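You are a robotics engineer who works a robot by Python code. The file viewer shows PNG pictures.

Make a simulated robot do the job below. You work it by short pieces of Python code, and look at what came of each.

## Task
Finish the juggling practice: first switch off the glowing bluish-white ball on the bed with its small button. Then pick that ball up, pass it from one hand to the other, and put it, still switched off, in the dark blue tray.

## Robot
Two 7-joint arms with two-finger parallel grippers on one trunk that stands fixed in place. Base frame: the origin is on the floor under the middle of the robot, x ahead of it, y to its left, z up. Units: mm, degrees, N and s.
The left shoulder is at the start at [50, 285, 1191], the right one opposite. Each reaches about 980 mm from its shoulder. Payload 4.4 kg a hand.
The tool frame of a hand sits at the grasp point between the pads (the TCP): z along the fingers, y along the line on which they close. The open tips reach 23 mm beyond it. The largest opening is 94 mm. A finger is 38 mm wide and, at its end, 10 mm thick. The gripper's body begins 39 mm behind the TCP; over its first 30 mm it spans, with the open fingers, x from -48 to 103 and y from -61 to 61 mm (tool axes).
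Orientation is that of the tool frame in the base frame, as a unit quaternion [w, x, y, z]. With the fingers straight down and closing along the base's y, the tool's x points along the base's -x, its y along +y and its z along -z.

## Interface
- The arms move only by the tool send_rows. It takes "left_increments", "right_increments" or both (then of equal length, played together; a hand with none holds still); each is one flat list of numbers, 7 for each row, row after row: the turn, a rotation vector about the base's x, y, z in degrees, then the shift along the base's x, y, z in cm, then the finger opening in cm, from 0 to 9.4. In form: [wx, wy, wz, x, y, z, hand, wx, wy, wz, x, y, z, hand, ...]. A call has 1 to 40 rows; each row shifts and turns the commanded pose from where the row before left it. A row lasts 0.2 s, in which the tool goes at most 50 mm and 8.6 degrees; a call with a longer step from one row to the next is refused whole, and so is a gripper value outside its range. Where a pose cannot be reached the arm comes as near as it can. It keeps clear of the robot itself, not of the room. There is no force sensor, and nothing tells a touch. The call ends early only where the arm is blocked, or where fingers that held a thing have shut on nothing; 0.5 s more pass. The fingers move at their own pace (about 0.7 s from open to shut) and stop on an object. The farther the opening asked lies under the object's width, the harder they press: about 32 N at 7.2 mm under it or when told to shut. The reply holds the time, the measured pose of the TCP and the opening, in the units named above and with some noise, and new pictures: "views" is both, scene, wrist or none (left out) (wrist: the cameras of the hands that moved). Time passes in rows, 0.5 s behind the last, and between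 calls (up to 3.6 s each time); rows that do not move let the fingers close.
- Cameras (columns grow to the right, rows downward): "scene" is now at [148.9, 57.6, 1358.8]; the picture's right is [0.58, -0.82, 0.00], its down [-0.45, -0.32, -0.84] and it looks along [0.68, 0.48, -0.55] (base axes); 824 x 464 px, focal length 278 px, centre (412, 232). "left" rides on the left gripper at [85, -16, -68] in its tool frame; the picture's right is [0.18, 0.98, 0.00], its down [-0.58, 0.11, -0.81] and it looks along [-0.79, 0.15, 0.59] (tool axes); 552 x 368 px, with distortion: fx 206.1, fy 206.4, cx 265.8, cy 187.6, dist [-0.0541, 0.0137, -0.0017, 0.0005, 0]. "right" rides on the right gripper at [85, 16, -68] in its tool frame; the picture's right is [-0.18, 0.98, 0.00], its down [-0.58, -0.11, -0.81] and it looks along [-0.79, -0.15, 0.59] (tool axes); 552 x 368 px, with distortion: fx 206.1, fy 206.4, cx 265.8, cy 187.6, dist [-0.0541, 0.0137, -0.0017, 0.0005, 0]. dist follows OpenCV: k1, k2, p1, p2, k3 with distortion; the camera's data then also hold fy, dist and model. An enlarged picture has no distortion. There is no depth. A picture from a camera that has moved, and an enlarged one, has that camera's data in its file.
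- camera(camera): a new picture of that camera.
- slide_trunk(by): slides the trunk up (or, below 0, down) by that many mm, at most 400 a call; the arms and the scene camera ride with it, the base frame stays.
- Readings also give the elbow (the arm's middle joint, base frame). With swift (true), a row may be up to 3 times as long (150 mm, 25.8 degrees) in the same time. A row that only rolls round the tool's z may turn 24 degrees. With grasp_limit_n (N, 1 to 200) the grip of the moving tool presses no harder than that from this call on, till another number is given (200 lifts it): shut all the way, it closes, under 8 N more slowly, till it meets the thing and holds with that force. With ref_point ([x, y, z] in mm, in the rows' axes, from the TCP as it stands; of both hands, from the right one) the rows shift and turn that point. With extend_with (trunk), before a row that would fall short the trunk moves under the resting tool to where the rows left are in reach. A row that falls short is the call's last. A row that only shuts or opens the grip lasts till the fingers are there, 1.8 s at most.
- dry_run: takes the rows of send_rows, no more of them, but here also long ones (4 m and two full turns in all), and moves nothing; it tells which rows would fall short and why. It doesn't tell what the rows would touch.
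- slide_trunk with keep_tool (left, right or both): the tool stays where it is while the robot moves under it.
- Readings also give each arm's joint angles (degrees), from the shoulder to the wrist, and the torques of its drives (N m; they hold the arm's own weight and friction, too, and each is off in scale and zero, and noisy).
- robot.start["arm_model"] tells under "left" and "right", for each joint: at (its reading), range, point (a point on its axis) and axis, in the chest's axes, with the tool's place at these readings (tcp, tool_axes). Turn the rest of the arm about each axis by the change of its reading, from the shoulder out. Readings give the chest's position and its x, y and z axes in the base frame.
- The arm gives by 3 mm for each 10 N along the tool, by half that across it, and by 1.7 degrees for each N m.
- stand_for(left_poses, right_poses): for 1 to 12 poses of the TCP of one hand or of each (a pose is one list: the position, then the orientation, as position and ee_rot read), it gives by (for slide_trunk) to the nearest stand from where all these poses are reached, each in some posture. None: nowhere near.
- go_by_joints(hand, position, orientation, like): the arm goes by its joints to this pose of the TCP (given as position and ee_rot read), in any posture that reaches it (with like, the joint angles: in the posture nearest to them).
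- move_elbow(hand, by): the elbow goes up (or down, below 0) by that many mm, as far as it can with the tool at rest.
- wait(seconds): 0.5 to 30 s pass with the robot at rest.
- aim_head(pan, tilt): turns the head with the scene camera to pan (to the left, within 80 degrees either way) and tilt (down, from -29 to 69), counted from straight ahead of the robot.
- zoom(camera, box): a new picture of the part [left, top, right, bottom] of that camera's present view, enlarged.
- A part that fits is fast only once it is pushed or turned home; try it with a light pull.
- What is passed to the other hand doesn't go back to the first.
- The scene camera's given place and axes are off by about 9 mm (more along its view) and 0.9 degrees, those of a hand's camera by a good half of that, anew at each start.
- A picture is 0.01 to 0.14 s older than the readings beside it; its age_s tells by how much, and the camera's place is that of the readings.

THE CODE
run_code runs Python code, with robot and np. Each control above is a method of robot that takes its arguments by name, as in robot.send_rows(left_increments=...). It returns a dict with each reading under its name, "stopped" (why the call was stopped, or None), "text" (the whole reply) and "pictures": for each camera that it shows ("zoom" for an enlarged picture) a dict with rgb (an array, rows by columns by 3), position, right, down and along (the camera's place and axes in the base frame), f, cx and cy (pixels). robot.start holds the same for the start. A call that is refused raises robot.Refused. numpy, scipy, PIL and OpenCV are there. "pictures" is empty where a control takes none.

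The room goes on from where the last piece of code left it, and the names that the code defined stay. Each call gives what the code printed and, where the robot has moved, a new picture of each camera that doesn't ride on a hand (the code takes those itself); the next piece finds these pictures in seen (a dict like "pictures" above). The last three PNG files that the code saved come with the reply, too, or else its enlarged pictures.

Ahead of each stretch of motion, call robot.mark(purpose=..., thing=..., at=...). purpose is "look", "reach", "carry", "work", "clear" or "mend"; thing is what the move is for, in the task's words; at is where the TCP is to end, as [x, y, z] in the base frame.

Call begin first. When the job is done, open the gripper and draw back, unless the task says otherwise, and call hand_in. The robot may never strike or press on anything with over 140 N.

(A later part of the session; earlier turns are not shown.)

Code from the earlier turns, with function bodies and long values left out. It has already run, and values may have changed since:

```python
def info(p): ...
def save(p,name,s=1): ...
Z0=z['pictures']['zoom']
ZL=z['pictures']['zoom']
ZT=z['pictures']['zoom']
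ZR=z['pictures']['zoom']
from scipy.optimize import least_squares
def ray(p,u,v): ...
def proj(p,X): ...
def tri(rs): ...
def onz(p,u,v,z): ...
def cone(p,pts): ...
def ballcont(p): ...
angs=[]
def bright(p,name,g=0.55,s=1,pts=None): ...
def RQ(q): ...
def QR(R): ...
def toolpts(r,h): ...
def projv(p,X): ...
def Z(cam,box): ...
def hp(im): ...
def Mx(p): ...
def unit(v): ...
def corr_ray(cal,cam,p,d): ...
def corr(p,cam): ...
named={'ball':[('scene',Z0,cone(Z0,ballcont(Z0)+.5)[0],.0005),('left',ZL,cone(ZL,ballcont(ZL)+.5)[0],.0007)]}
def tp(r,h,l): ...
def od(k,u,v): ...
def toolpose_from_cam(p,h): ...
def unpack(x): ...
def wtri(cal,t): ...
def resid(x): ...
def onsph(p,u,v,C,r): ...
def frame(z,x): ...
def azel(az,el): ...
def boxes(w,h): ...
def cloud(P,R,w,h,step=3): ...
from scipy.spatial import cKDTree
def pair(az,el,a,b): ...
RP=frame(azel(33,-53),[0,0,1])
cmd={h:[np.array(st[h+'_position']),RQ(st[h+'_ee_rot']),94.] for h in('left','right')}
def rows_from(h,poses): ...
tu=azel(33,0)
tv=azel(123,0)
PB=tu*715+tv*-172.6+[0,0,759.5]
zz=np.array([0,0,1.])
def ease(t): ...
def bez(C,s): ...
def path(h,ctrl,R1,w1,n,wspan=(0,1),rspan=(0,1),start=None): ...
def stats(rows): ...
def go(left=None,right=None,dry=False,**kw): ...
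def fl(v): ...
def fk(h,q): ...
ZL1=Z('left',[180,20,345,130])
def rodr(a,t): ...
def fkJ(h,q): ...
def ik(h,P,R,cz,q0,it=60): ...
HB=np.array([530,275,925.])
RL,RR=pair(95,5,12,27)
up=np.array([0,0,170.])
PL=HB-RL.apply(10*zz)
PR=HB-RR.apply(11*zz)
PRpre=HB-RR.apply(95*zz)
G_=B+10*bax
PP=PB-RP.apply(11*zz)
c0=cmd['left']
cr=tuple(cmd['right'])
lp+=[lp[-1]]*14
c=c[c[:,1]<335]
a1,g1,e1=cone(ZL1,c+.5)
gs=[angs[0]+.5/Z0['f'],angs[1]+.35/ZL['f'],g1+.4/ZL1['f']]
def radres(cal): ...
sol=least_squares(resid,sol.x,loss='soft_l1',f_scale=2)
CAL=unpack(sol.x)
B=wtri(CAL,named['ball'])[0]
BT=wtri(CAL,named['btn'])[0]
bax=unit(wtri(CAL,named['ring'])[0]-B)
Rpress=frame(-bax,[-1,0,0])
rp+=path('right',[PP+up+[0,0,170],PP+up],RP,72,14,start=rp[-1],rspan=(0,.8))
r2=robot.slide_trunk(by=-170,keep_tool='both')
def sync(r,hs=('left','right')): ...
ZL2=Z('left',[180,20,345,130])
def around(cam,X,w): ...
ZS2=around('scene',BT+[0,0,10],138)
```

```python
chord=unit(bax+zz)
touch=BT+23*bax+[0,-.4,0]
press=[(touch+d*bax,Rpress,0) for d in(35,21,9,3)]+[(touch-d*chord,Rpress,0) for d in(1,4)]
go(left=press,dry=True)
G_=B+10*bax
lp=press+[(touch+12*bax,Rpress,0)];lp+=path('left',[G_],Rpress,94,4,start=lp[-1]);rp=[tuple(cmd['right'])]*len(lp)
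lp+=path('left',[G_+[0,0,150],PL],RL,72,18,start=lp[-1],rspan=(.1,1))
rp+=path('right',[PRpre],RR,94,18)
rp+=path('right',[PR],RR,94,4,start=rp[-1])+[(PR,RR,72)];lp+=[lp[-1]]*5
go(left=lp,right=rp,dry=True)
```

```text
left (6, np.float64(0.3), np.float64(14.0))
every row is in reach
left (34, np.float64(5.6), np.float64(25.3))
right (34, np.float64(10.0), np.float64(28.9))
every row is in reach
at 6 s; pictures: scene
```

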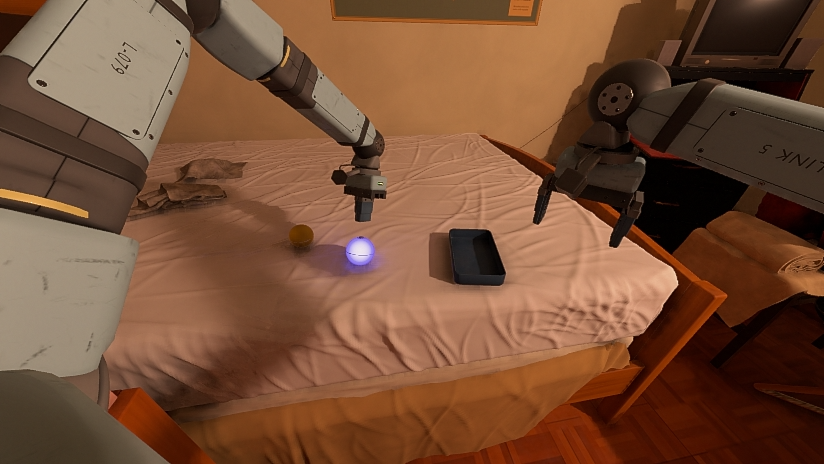

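```python
robot.mark(purpose='work',thing='small button of the glowing bluish-white ball',at=fl(press[-1][0]))
r3=go(left=press)
ZS3=around('scene',BT+[0,0,10],138);bright(corr(ZS3,'scene'),'b.png',.7,1.5,pts=[BT,B,tp(r3,'left',[19,0,23]),tp(r3,'left',[19,-10,23]),tp(r3,'left',[-19,-10,23])])
L3=robot.camera(camera='left')['pictures']['left'];bright(corr(L3,'left'),'a.png',.8,2,pts=[BT,B])
```

```text
left (6, np.float64(0.3), np.float64(14.0))
left err [ 2.61 -2.94  5.32] [ 0.11 -0.27  0.  ]
None
t: 7.3
left_position: [559.9, 501.4, 812.6]
left_ee_rot: [-0.177, 0.012, 0.982, -0.065]
left_width: 0.0
left_joint angles: [-50.0, 137.7, 12.4, 88.2, 141.7, -69.6, 3.1]
left_joint torques: [24.26, 8.88, 4.29, -2.51, 0.54, 0.05, -0.25]
left_elbow: [303.4, 562.6, 1207.4]
right_position: [584.9, 65.2, 982.7]
right_ee_rot: [0.001, 0.0, 1.0, 0.0]
right_width: 93.9
right_joint angles: [95.5, 5.9, -80.0, 80.4, -86.3, 101.3, -104.6]
right_joint torques: [28.33, -0.42, 8.57, -2.2, -0.38, 0.2, 0.03]
right_elbow: [466.6, -310.4, 1064.9]
left joints allow a turn about the tool's z of: [190.0, -170.0]
trunk travel left (down, up): [-101.0, 463.0]
chest position: [-1.3, -2.0, 1021.3]
chest axes: [[1.0, 0.0, 0.0009], [0.0, 1.0, 0.0005], [-0.0009, -0.0005, 1.0]]
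head pan, tilt: [35.2, 33.2]
at 7 s; pictures: scene, b.png, a.png
```

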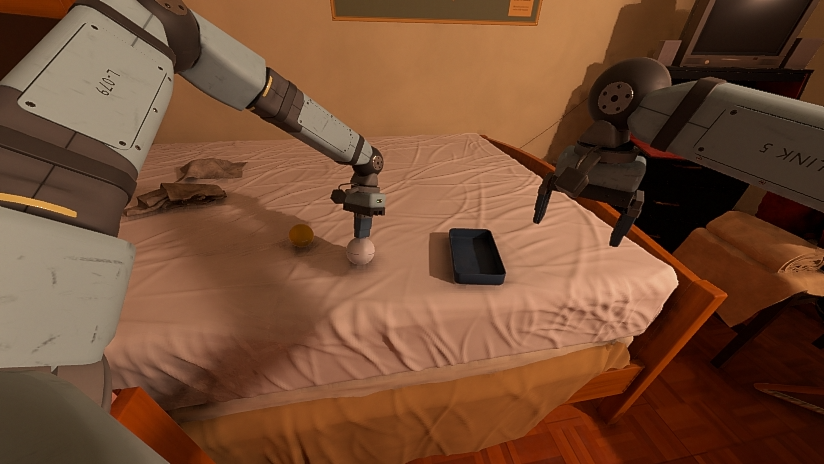

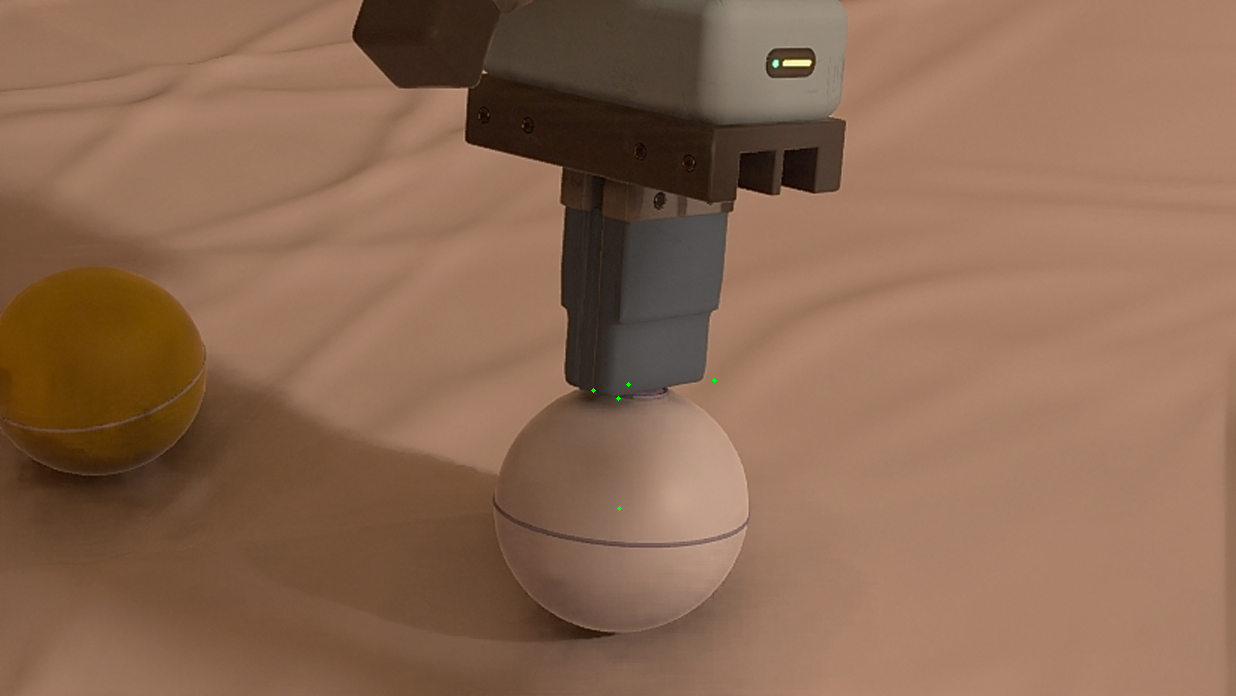

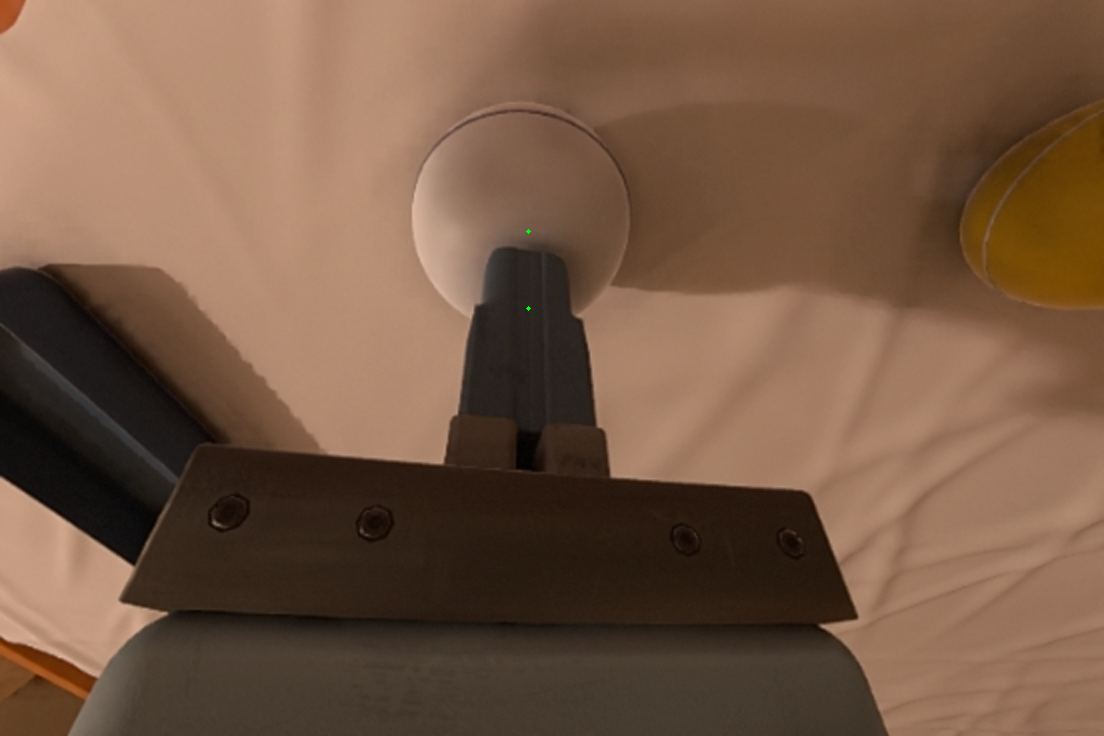

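```python
P0=cmd['left'][0]
back=[(P0+7*chord,Rpress,0),(P0+7*chord+7*bax,Rpress,0),(P0+7*chord+11*bax,Rpress,60),(P0+7*chord+13*bax,Rpress,94)]
robot.mark(purpose='clear',thing='small button of the ball',at=fl(back[-1][0]))
r4=go(left=back)
ZS4=around('scene',BT+[0,0,10],138);bright(corr(ZS4,'scene'),'b.png',.8,1.5,pts=[BT,B])
ZL4=Z('left',[180,35,345,170]);bright(corr(ZL4,'left'),'a.png',.8,2,pts=[BT,B])
```

```text
left (4, np.float64(0.0), np.float64(7.0))
left err [ 0.05 -0.82 -1.21] [ 0.09 -0.05 -0.12]
None
t: 8.6
left_position: [563.2, 505.6, 825.0]
left_ee_rot: [-0.179, 0.013, 0.982, -0.065]
left_width: 93.4
left_joint angles: [-50.7, 133.2, 19.0, 87.6, 135.7, -74.8, 6.7]
left_joint torques: [31.5, 10.79, 6.69, -4.49, 0.69, -0.16, -0.26]
left_elbow: [287.4, 589.1, 1192.4]
right_position: [585.8, 65.8, 983.0]
right_ee_rot: [0.0, 0.0, 1.0, 0.0]
right_width: 93.9
right_joint angles: [95.5, 5.9, -80.0, 80.4, -86.3, 101.3, -104.6]
right_joint torques: [29.46, -0.14, 8.98, -2.58, -0.28, 0.39, 0.01]
right_elbow: [466.6, -310.4, 1064.9]
left joints allow a turn about the tool's z of: [190.0, -170.0]
trunk travel left (down, up): [-101.0, 463.0]
chest position: [-0.0, -0.9, 1021.5]
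chest axes: [[1.0, 0.0, -0.0001], [0.0, 1.0, 0.0], [0.0001, 0.0, 1.0]]
head pan, tilt: [35.2, 33.2]
at 9 s; pictures: scene, b.png, a.png
```

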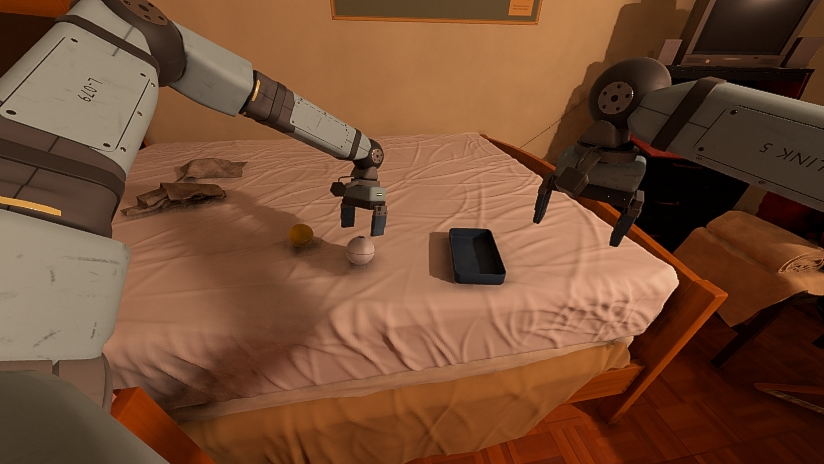

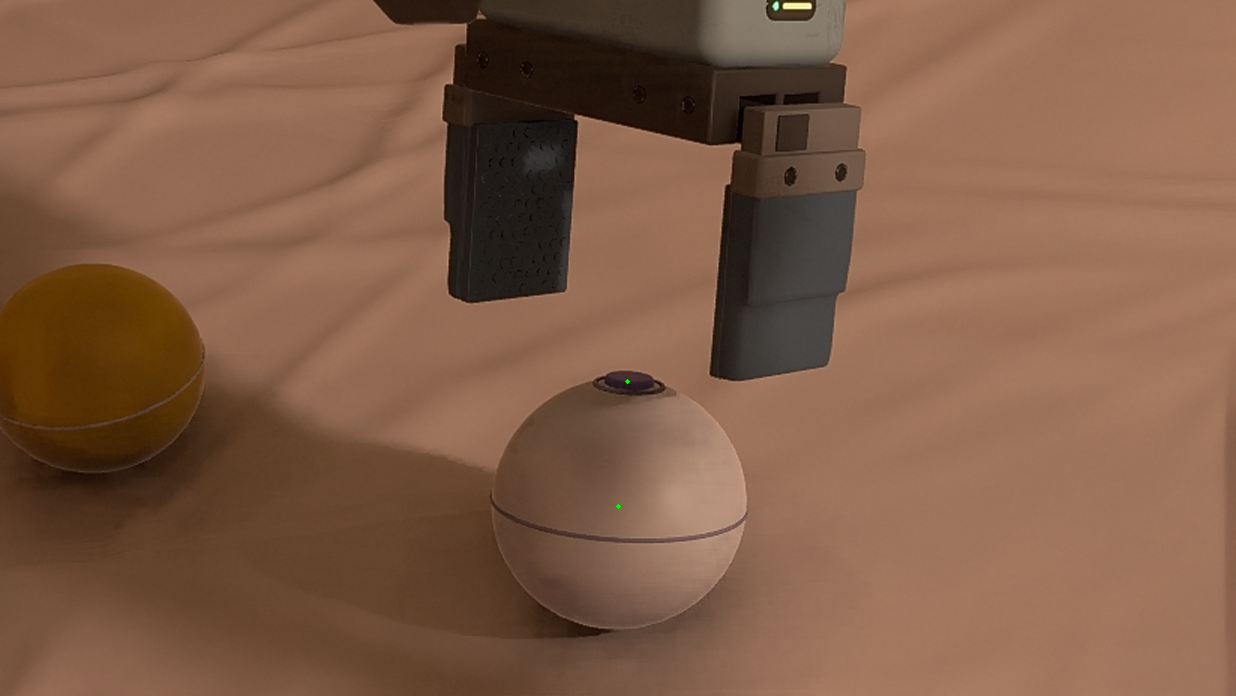

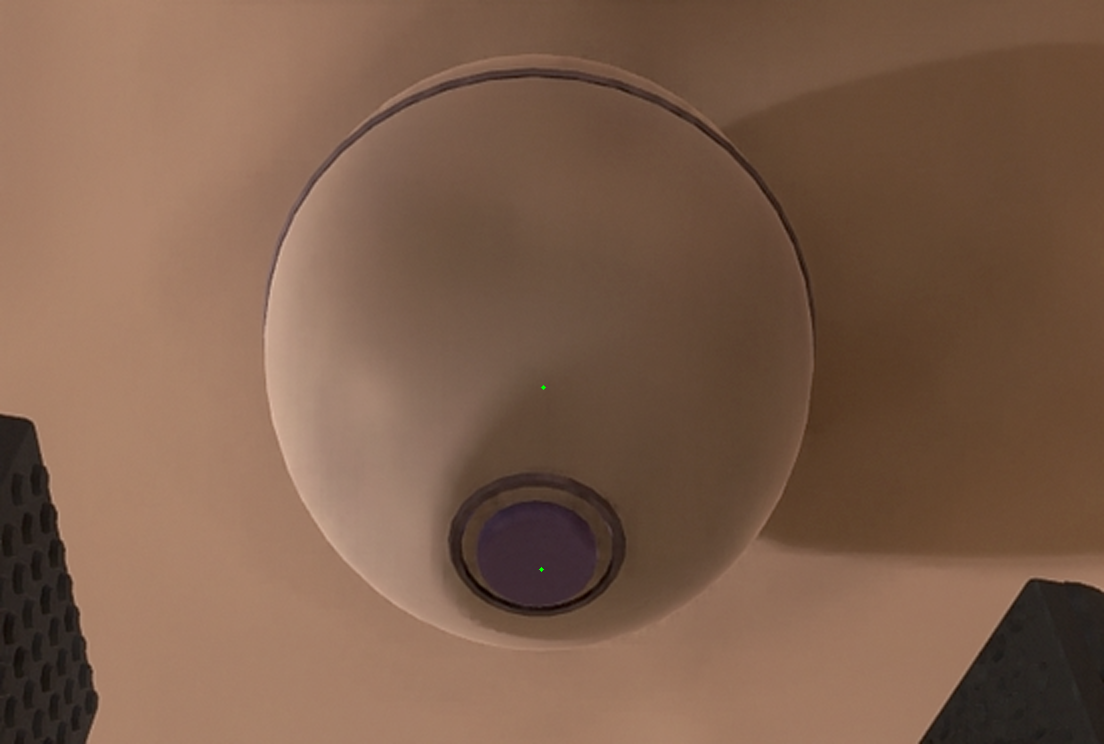

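```python
cmd['left'][0]=np.array(r4['left_position'])
B1=B+[-.8,-.6,0];G_=B1+10*bax
pl=path('left',[G_],Rpress,94,5)+[(G_,Rpress,0)]
go(left=pl,dry=True)
robot.mark(purpose='reach',thing='the switched-off ball',at=fl(G_))
r5=go(left=pl,grasp_limit_n=24)
ZS5=around('scene',BT+[0,0,0],138);bright(corr(ZS5,'scene'),'b.png',.8,1.5,pts=[BT,B])
L5=robot.camera(camera='left')['pictures']['left'];bright(corr(L5,'left'),'a.png',.8,2,pts=[BT,B])
```

```text
left (6, np.float64(0.0), np.float64(19.2))
every row is in reach
left (6, np.float64(0.0), np.float64(19.2))
left err [-0.17 -2.31  0.3 ] [ 0.09 -0.17 -0.12]
None
t: 11.3
left_position: [539.2, 495.8, 765.4]
left_ee_rot: [-0.178, 0.013, 0.982, -0.065]
left_width: 71.1
left_joint angles: [-55.2, 132.0, 18.6, 91.1, 133.0, -67.8, 8.5]
left_joint torques: [30.24, 10.04, 6.75, -3.53, 0.69, -0.16, -0.29]
left_elbow: [295.2, 593.7, 1172.4]
right_position: [585.8, 65.9, 983.0]
right_ee_rot: [0.0, 0.0, 1.0, 0.0]
right_width: 93.9
right_joint angles: [95.5, 5.9, -80.0, 80.4, -86.3, 101.3, -104.6]
right_joint torques: [28.99, -0.78, 8.91, -2.26, -0.25, 0.35, 0.03]
right_elbow: [466.6, -310.4, 1064.9]
left joints allow a turn about the tool's z of: [190.0, -170.0]
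trunk travel left (down, up): [-101.0, 463.0]
chest position: [-0.1, -0.9, 1021.5]
chest axes: [[1.0, 0.0, 0.0], [0.0, 1.0, 0.0], [0.0, 0.0, 1.0]]
head pan, tilt: [35.2, 33.2]
at 11 s; pictures: scene, b.png, a.png
```

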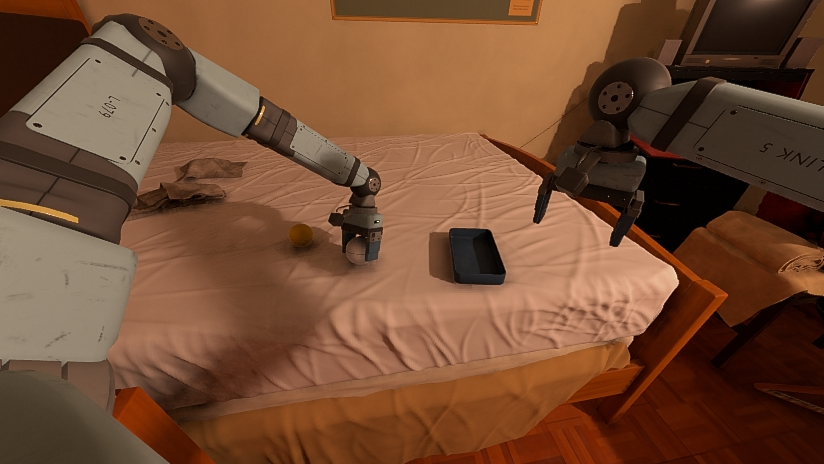

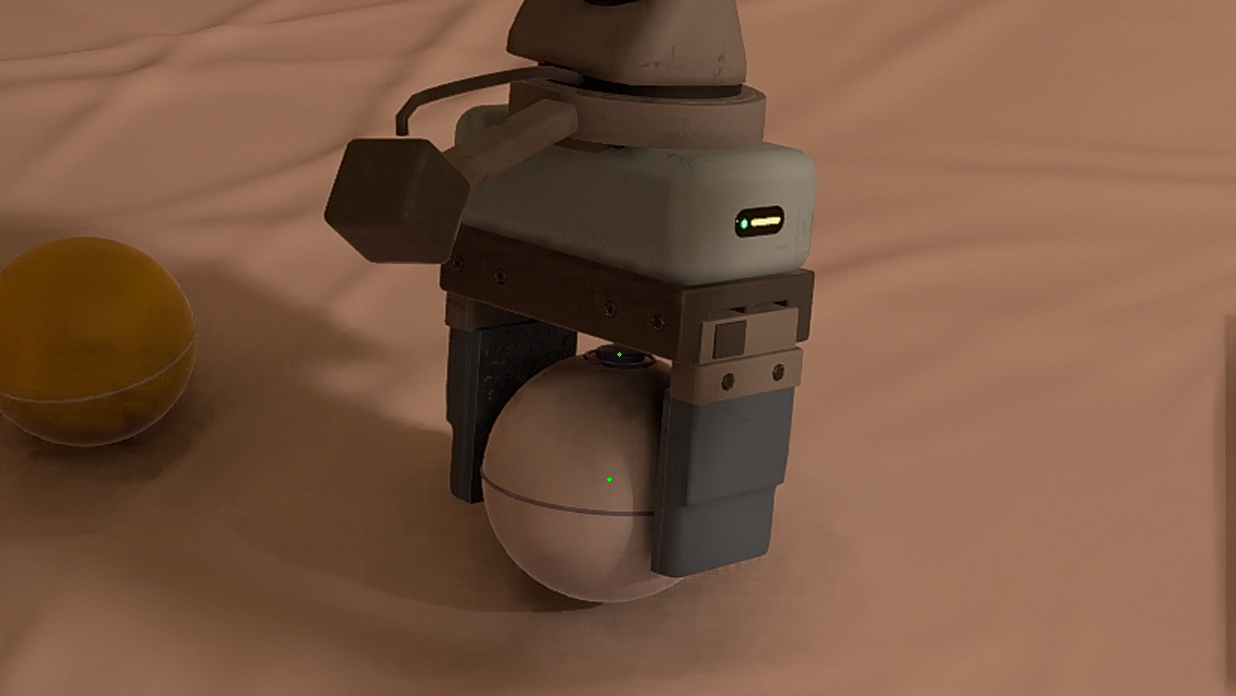

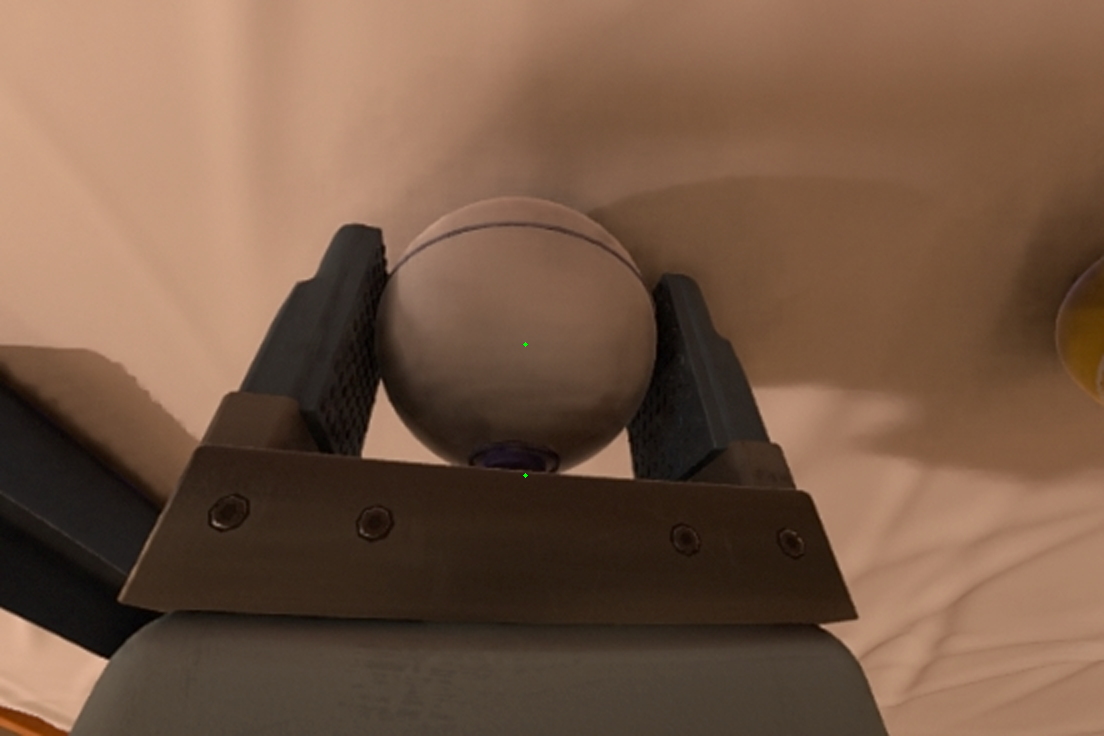

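```python
def trap(a):
    def f(t):
        v=1/(1-a)
        return v*t*t/(2*a) if t<a else (1-v*(1-t)**2/(2*a) if t>1-a else v*(t-a/2))
    return f
ease0=ease
PRpre=HB-RR.apply(92*zz)
pl=path('left',[G_+[0,0,150],PL],RL,0,17,rspan=(.1,1))
ease=trap(.16);pr=path('right',[PRpre-RR.apply(50*zz),PRpre],RR,94,17);ease=ease0
def clear(l,r): return cKDTree(cloud(l[0],l[1],max(l[2],71),'left',5)).query(cloud(r[0],r[1],max(r[2],71),'right',5))[0].min()
print([round(clear(a,b)) for a,b in zip(pl,pr)])
pr2=path('right',[PR],RR,94,5,start=pr[-1])+[(PR,RR,0)]
print([round(clear(pl[-1],b)) for b in pr2])
pl3=[(PL,RL,94)];pl3+=path('left',[PL-RL.apply(120*zz)],RL,94,5,start=pl3[-1])
print([round(clear(a,pr2[-1])) for a in pl3])
pr4=path('right',[PP+[0,0,170],PP],RP,0,11,start=pr2[-1],rspan=(0,.8))
print([round(clear(pl3[-1],b)) for b in pr4])
go(left=pl,right=pr,dry=True)
go(left=pl+[pl[-1]]*6+pl3+[pl3[-1]]*11,right=pr+pr2+[pr2[-1]]*6+pr4,dry=True)
```

```text
[342, 335, 324, 313, 299, 279, 256, 227, 195, 164, 135, 110, 89, 71, 59, 52, 48]
[42, 32, 27, 23, 15, 15]
[14, 27, 35, 54, 78, 89]
[88, 89, 96, 113, 126, 138, 146, 162, 171, 177, 179]
left (17, np.float64(6.0), np.float64(26.8))
right (17, np.float64(8.4), np.float64(10.3))
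every row is in reach
left (40, np.float64(6.0), np.float64(35.5))
right (40, np.float64(14.1), np.float64(35.3))
every row is in reach
at 11 s; pictures: scene
```

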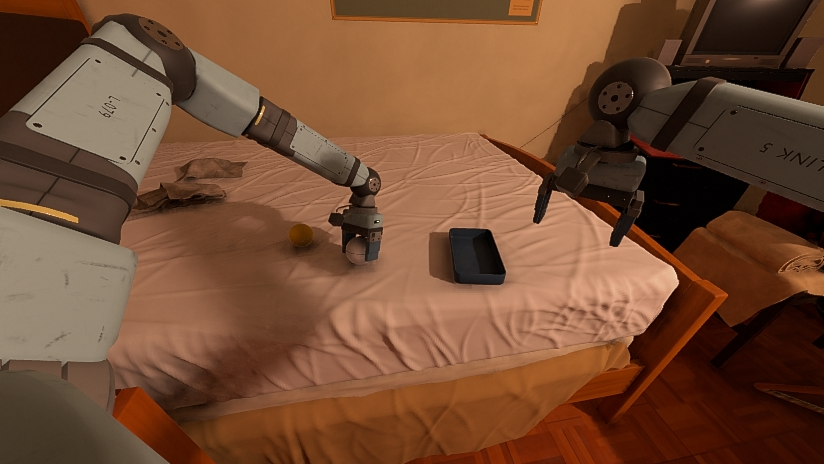

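```python
robot.mark(purpose='carry',thing='the switched-off ball, to pass it to the right hand',at=fl(PL))
r6=go(left=pl,right=pr)
Bh=tp(r6,'left',[0,0,10]);print(Bh,RQ(r6['right_ee_rot']).inv().apply(Bh-r6['right_position']))
ZS6=around('scene',Bh+[0,-30,0],300);bright(corr(ZS6,'scene'),'b.png',.7,1.5,pts=[Bh])
R6=robot.camera(camera='right')['pictures']['right'];bright(corr(R6,'right'),'a.png',.7,2,pts=[Bh])
L6=robot.camera(camera='left')['pictures']['left'];bright(corr(L6,'left'),'c.png',.7,2,pts=[Bh])
```

```text
left (17, np.float64(6.0), np.float64(26.8))
right (17, np.float64(8.4), np.float64(10.3))
left err [-0.81 -0.78  1.12] [ 0.18 -0.02  0.1 ]
right err [ 0.41 -0.6  -1.38] [ 0.11 -0.04 -0.01]
None
t: 15.2
left_position: [526.4, 282.3, 931.3]
left_ee_rot: [0.113, -0.089, 0.867, -0.476]
left_width: 71.1
left_joint angles: [-48.1, 113.3, 39.5, 119.1, 152.5, -28.2, 17.4]
left_joint torques: [24.18, 10.54, 9.45, -1.04, 0.91, 0.2, -0.27]
left_elbow: [194.3, 666.2, 1127.4]
right_position: [538.4, 183.1, 915.6]
right_ee_rot: [0.544, -0.456, -0.498, -0.499]
right_width: 93.9
right_joint angles: [50.4, 5.8, -57.2, 91.3, -68.2, 33.8, -57.0]
right_joint torques: [25.77, -9.56, 6.77, 3.71, 0.32, -0.36, -0.01]
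right_elbow: [378.3, -312.5, 762.3]
left joints allow a turn about the tool's z of: [200.0, -160.0]
right joints allow a turn about the tool's z of: [330.0, -120.0]
trunk travel left (down, up): [-101.0, 463.0]
chest position: [-0.0, -0.9, 1021.1]
chest axes: [[1.0, 0.0, -0.0002], [0.0, 1.0, -0.0001], [0.0002, 0.0001, 1.0]]
head pan, tilt: [35.2, 33.2]
[529.21 274.24 926.09] [ 2.31 -1.22 92.16]
at 15 s; pictures: scene, b.png, a.png, c.png
```

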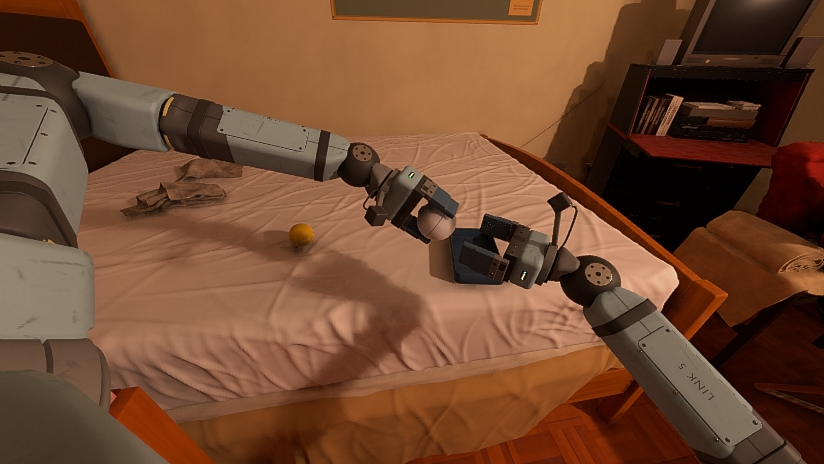

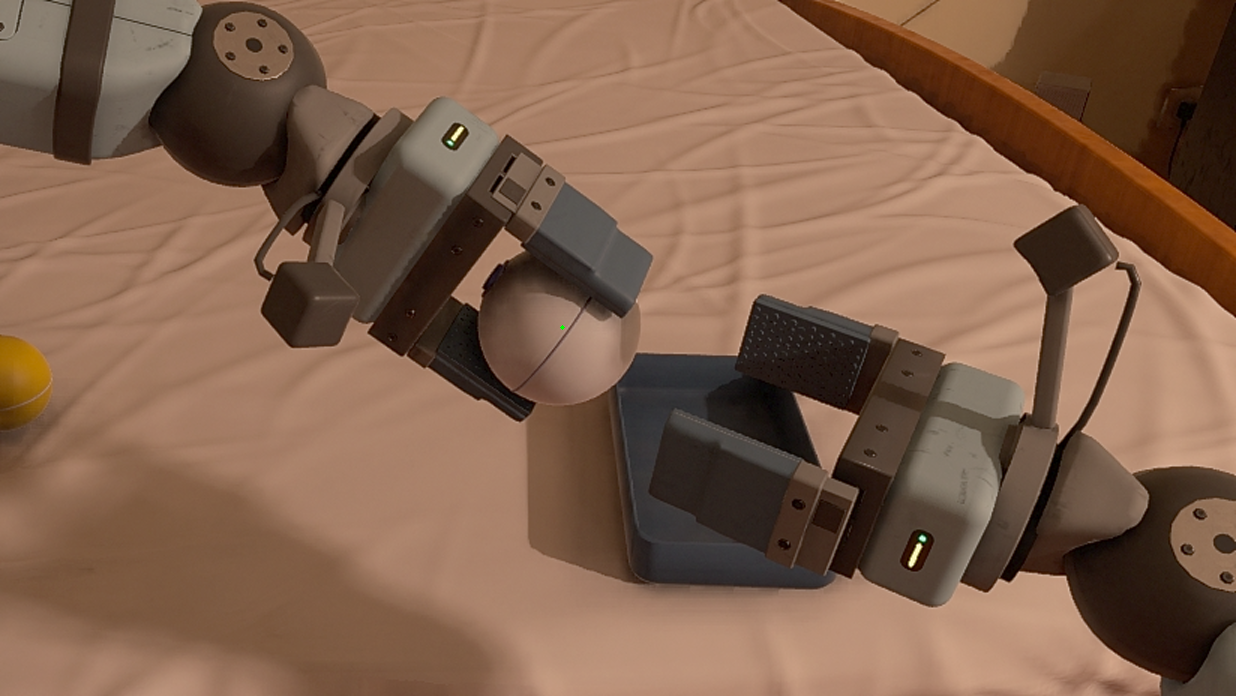

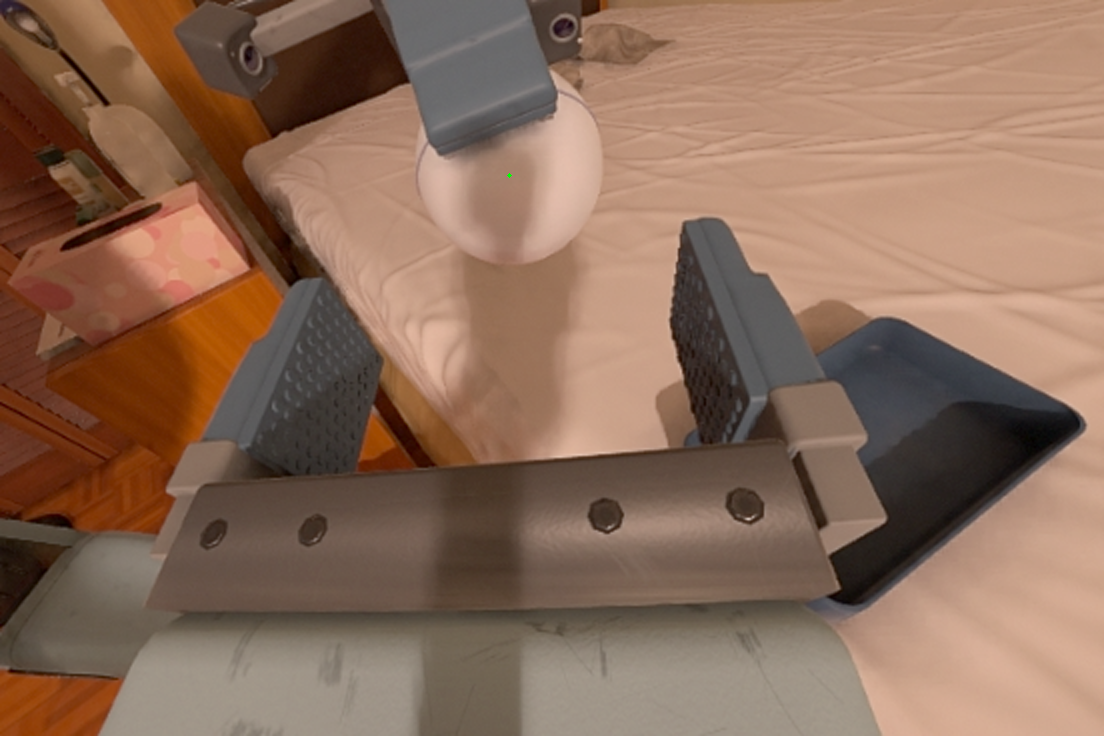

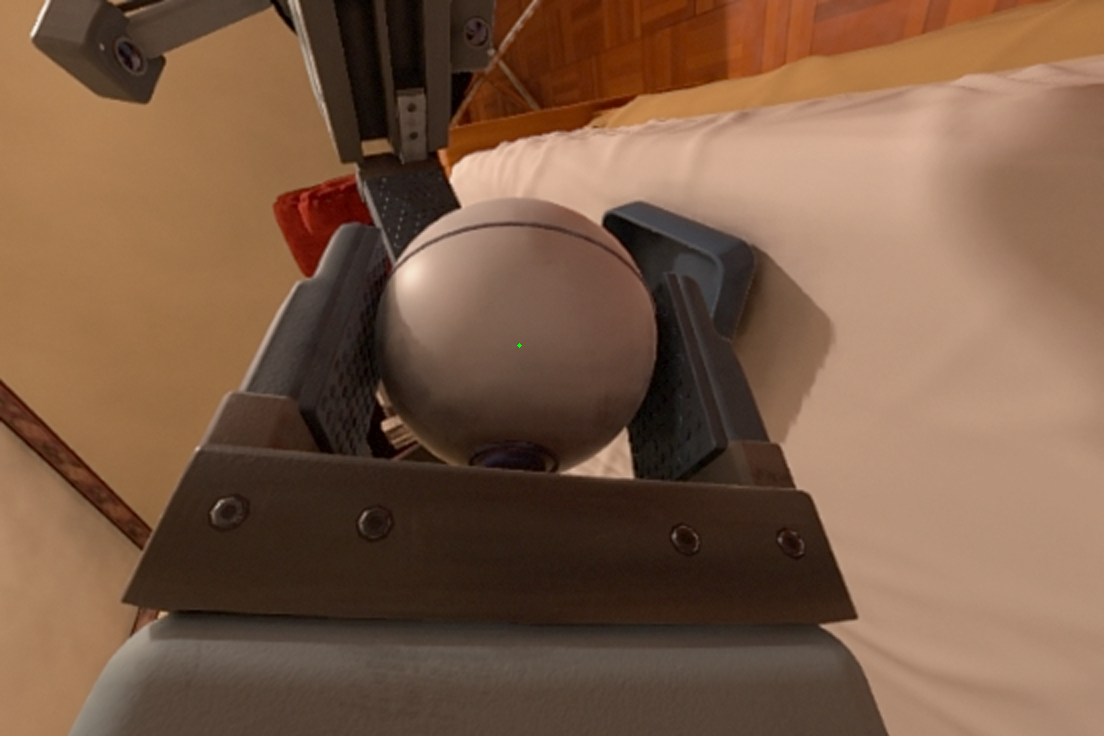

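```python
cmd['right'][0]=np.array(r6['right_position'])
PR=Bh-RR.apply(10.5*zz)
pr2=path('right',[PR],RR,94,6)+[(PR,RR,0)]
go(right=pr2,dry=True)
robot.mark(purpose='reach',thing='the switched-off ball in the left hand',at=fl(PR))
r7=go(right=pr2,grasp_limit_n=24)
ZS7=around('scene',Bh,200);bright(corr(ZS7,'scene'),'b.png',.7,1.5,pts=[Bh])
R7=robot.camera(camera='right')['pictures']['right'];bright(corr(R7,'right'),'a.png',.7,2,pts=[tp(r7,'right',[0,0,10.5])])
L7=robot.camera(camera='left')['pictures']['left'];bright(corr(L7,'left'),'c.png',.7,2,pts=[Bh])
```

```text
right (7, np.float64(0.0), np.float64(19.7))
every row is in reach
right (7, np.float64(0.0), np.float64(19.7))
right err [-0.22 -0.02  0.12] [ 0.17 -0.11  0.27]
None
t: 18.2
left_position: [527.3, 282.2, 930.0]
left_ee_rot: [0.112, -0.089, 0.868, -0.476]
left_width: 71.1
left_joint angles: [-48.0, 113.3, 39.4, 119.1, 152.5, -28.3, 17.4]
left_joint torques: [25.1, 10.86, 9.6, -1.32, 0.93, 0.5, -0.19]
left_elbow: [187.7, 667.7, 1128.2]
right_position: [529.9, 263.8, 925.3]
right_ee_rot: [0.545, -0.454, -0.499, -0.498]
right_width: 71.0
right_joint angles: [53.6, -3.3, -60.4, 83.6, -70.8, 30.2, -56.1]
right_joint torques: [25.02, -14.0, 5.75, 3.97, 0.16, -0.11, 0.03]
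right_elbow: [392.7, -243.6, 778.0]
right joints allow a turn about the tool's z of: [320.0, -120.0]
trunk travel left (down, up): [-101.0, 463.0]
chest position: [-0.0, -0.8, 1021.1]
chest axes: [[1.0, 0.0, -0.0001], [0.0, 1.0, -0.0001], [0.0001, 0.0001, 1.0]]
head pan, tilt: [35.2, 33.2]
at 18 s; pictures: scene, b.png, a.png, c.png
```

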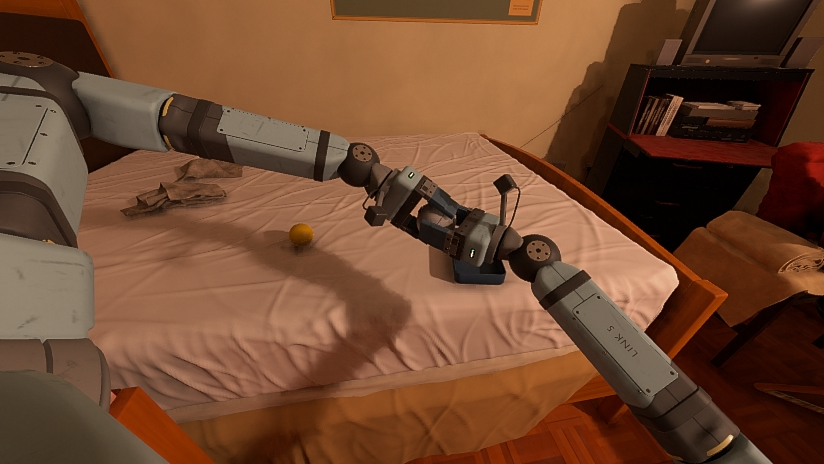

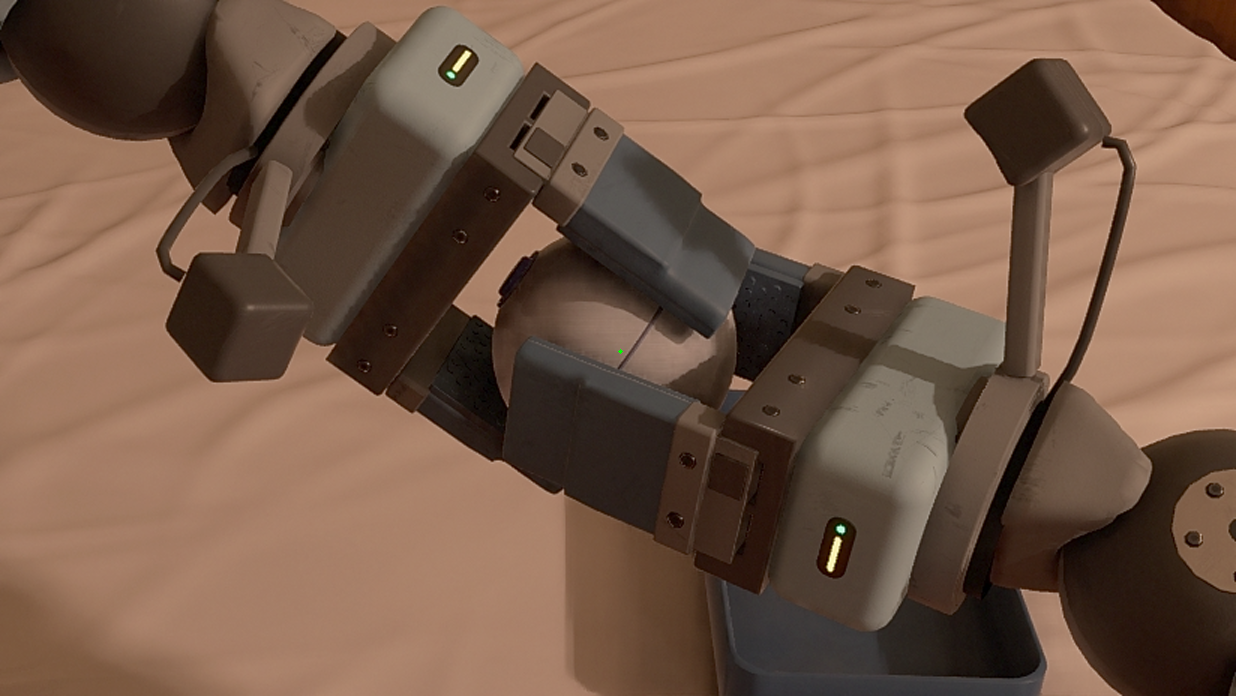

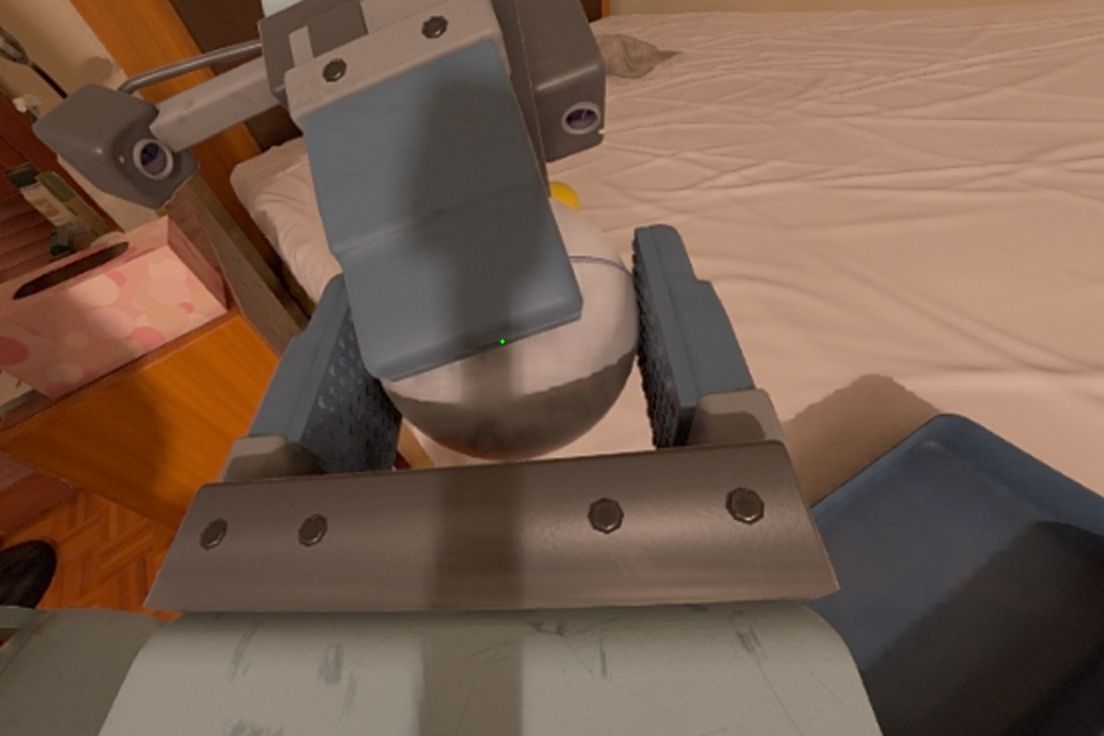

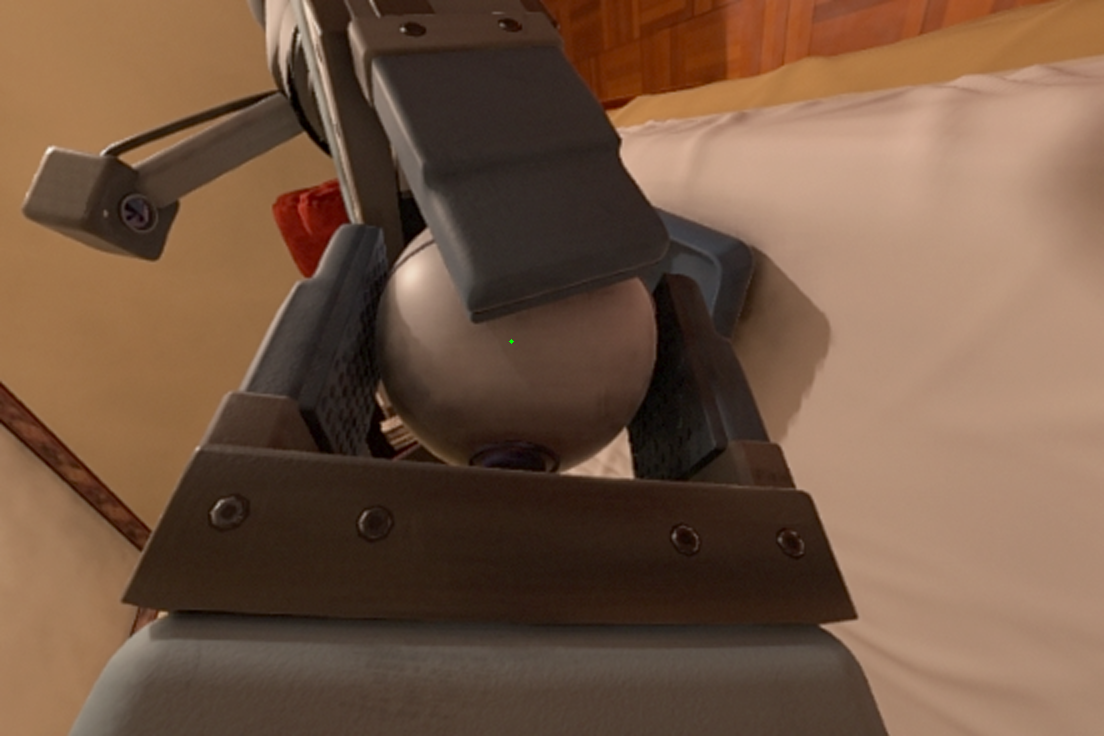

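```python
Lback=PL-RL.apply(130*zz)
pl3=[(PL,RL,94)];pl3+=path('left',[Lback],RL,94,6,start=pl3[-1])
t=robot.dry_run(left_increments=rows_from('left',pl3))['text'];print(t)
if 'every row' in t:
    robot.mark(purpose='clear',thing='the switched-off ball, now in the right hand',at=fl(Lback))
    r8=go(left=pl3)
    Bh8=tp(r8,'right',[0,0,10.5])
    ZS8=around('scene',Bh8,200);bright(corr(ZS8,'scene'),'b.png',.7,1.5,pts=[Bh8])
    ZR8=Z('right',[130,80,370,240]);bright(corr(ZR8,'right'),'a.png',.7,2,pts=[Bh8])
```

```text
every row is in reach
left (7, np.float64(0.0), np.float64(31.3))
left err [ 0.62 -0.85  2.13] [0.31 0.16 0.14]
None
t: 20.5
left_position: [491.5, 387.3, 999.7]
left_ee_rot: [0.112, -0.09, 0.868, -0.475]
left_width: 94.2
left_joint angles: [-28.4, 95.9, 34.4, 117.1, 142.3, -51.6, 26.7]
left_joint torques: [17.88, 16.62, 9.31, -1.09, 0.96, 0.31, -0.2]
left_elbow: [89.4, 702.7, 1059.8]
right_position: [529.9, 264.7, 924.5]
right_ee_rot: [0.544, -0.455, -0.497, -0.5]
right_width: 71.0
right_joint angles: [53.6, -3.3, -60.4, 83.5, -70.8, 30.2, -56.2]
right_joint torques: [26.08, -13.28, 7.41, 4.24, 0.36, -0.66, -0.04]
right_elbow: [391.5, -242.3, 781.2]
left joints allow a turn about the tool's z of: [200.0, -160.0]
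trunk travel left (down, up): [-101.0, 463.0]
chest position: [0.1, -1.0, 1021.1]
chest axes: [[1.0, 0.0001, -0.0003], [-0.0001, 1.0, 0.0001], [0.0003, -0.0001, 1.0]]
head pan, tilt: [35.2, 33.2]
at 20 s; pictures: scene, b.png, a.png
```

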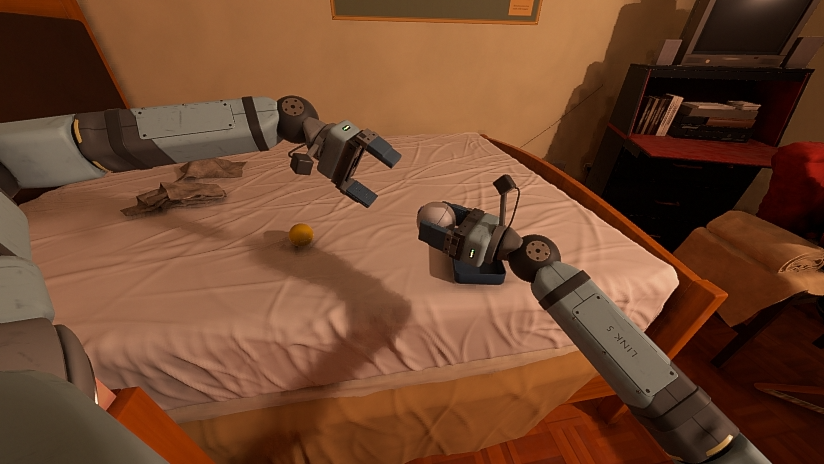

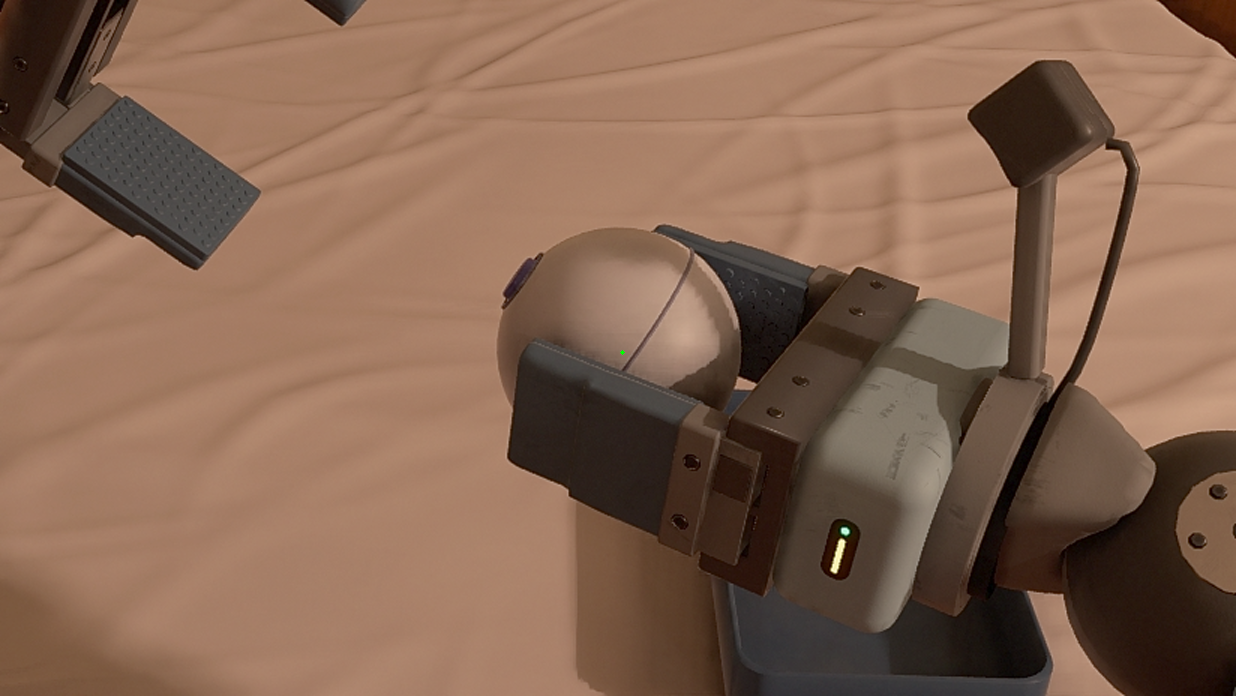

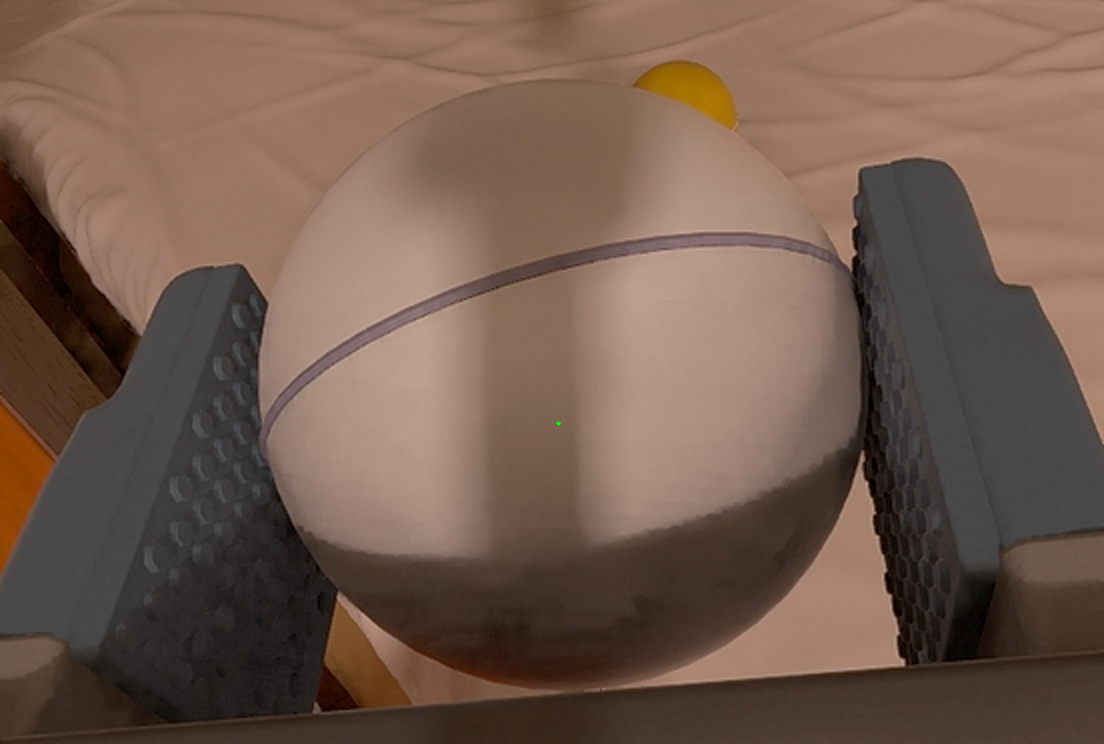

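```python
ZTc=corr(ZT,'scene');ZRc=corr(ZR,'right');R6c=corr(R6,'right');R7c=corr(R7,'right')
def uvz(p,pts,z,s=1): return [tuple(np.round([onz(p,u/s,v/s,z)@tu,onz(p,u/s,v/s,z)@tv],1).tolist()) for u,v in pts]
for z_ in(753,757):
    print(z_)
    print('left edge',uvz(ZTc,((262,90),(285,340)),z_),uvz(ZRc,((317,72),(360,265)),z_),uvz(R7c,((815,508),(925,420)),z_,2))
    print('right edge',uvz(ZTc,((480,95),(544,348)),z_),uvz(ZRc,((108,221),(130,255)),z_),uvz(R6c,((1078,437),(865,610)),z_,2))
    print('far',uvz(ZTc,((280,71.5),(455,78)),z_),uvz(ZRc,((348,289),(232,345)),z_),uvz(R6c,((905,322),(1070,407)),z_,2))
    print('near',uvz(ZTc,((315,363),(520,370)),z_),uvz(ZRc,((290,57),(113,188)),z_))
print('base near edge',[uvz(ZTc,((320,407),(505,413)),z_) for z_ in(717,720,723)])
ZR8c=corr(ZR8,'right')
a,g,e=cone(ZR8c,np.array([(555,79),(440,104),(330,187),(268,305),(259,390),(340,595),(450,668),(575,689),(720,650),(830,533),(800,193),(700,111)])/2)
Bc=ZR8c['position']+a*36/np.sin(g);bin_=RQ(r8['right_ee_rot']).inv().apply(Bc-r8['right_position']);print(bin_,e)
```

```text
753
left edge [(829.3, -110.4), (659.1, -111.2)] [(663.6, -111.8), (822.3, -111.6)] [(726.9, -109.4), (828.7, -105.7)]
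right edge [(831.1, -230.0), (660.1, -230.4)] [(663.2, -231.4), (697.7, -231.8)] [(830.2, -228.5), (660.4, -228.9)]
far [(845.0, -121.3), (844.4, -218.4)] [(841.8, -121.4), (842.9, -205.3)] [(849.6, -121.5), (849.2, -216.4)]
near [(646.8, -124.0), (647.2, -217.0)] [(646.5, -120.8), (645.2, -218.8)]
757
left edge [(824.9, -109.8), (655.8, -110.7)] [(661.0, -113.1), (817.5, -112.8)] [(724.5, -109.9), (824.6, -106.3)]
right edge [(826.6, -228.7), (656.8, -229.1)] [(660.6, -231.0), (694.6, -231.4)] [(825.2, -228.2), (658.3, -228.6)]
far [(840.5, -120.7), (839.8, -217.2)] [(836.8, -122.5), (837.8, -205.2)] [(844.3, -123.0), (844.0, -216.3)]
near [(643.5, -123.4), (644.0, -215.7)] [(644.1, -121.9), (642.9, -218.5)]
base near edge [[(650.5, -129.9), (651.2, -216.5)], [(648.2, -129.4), (648.9, -215.6)], [(645.9, -128.9), (646.6, -214.7)]]
[-1.16  1.   15.89] 0.36866657469236835
at 20 s; pictures: none, as the robot has not moved
```

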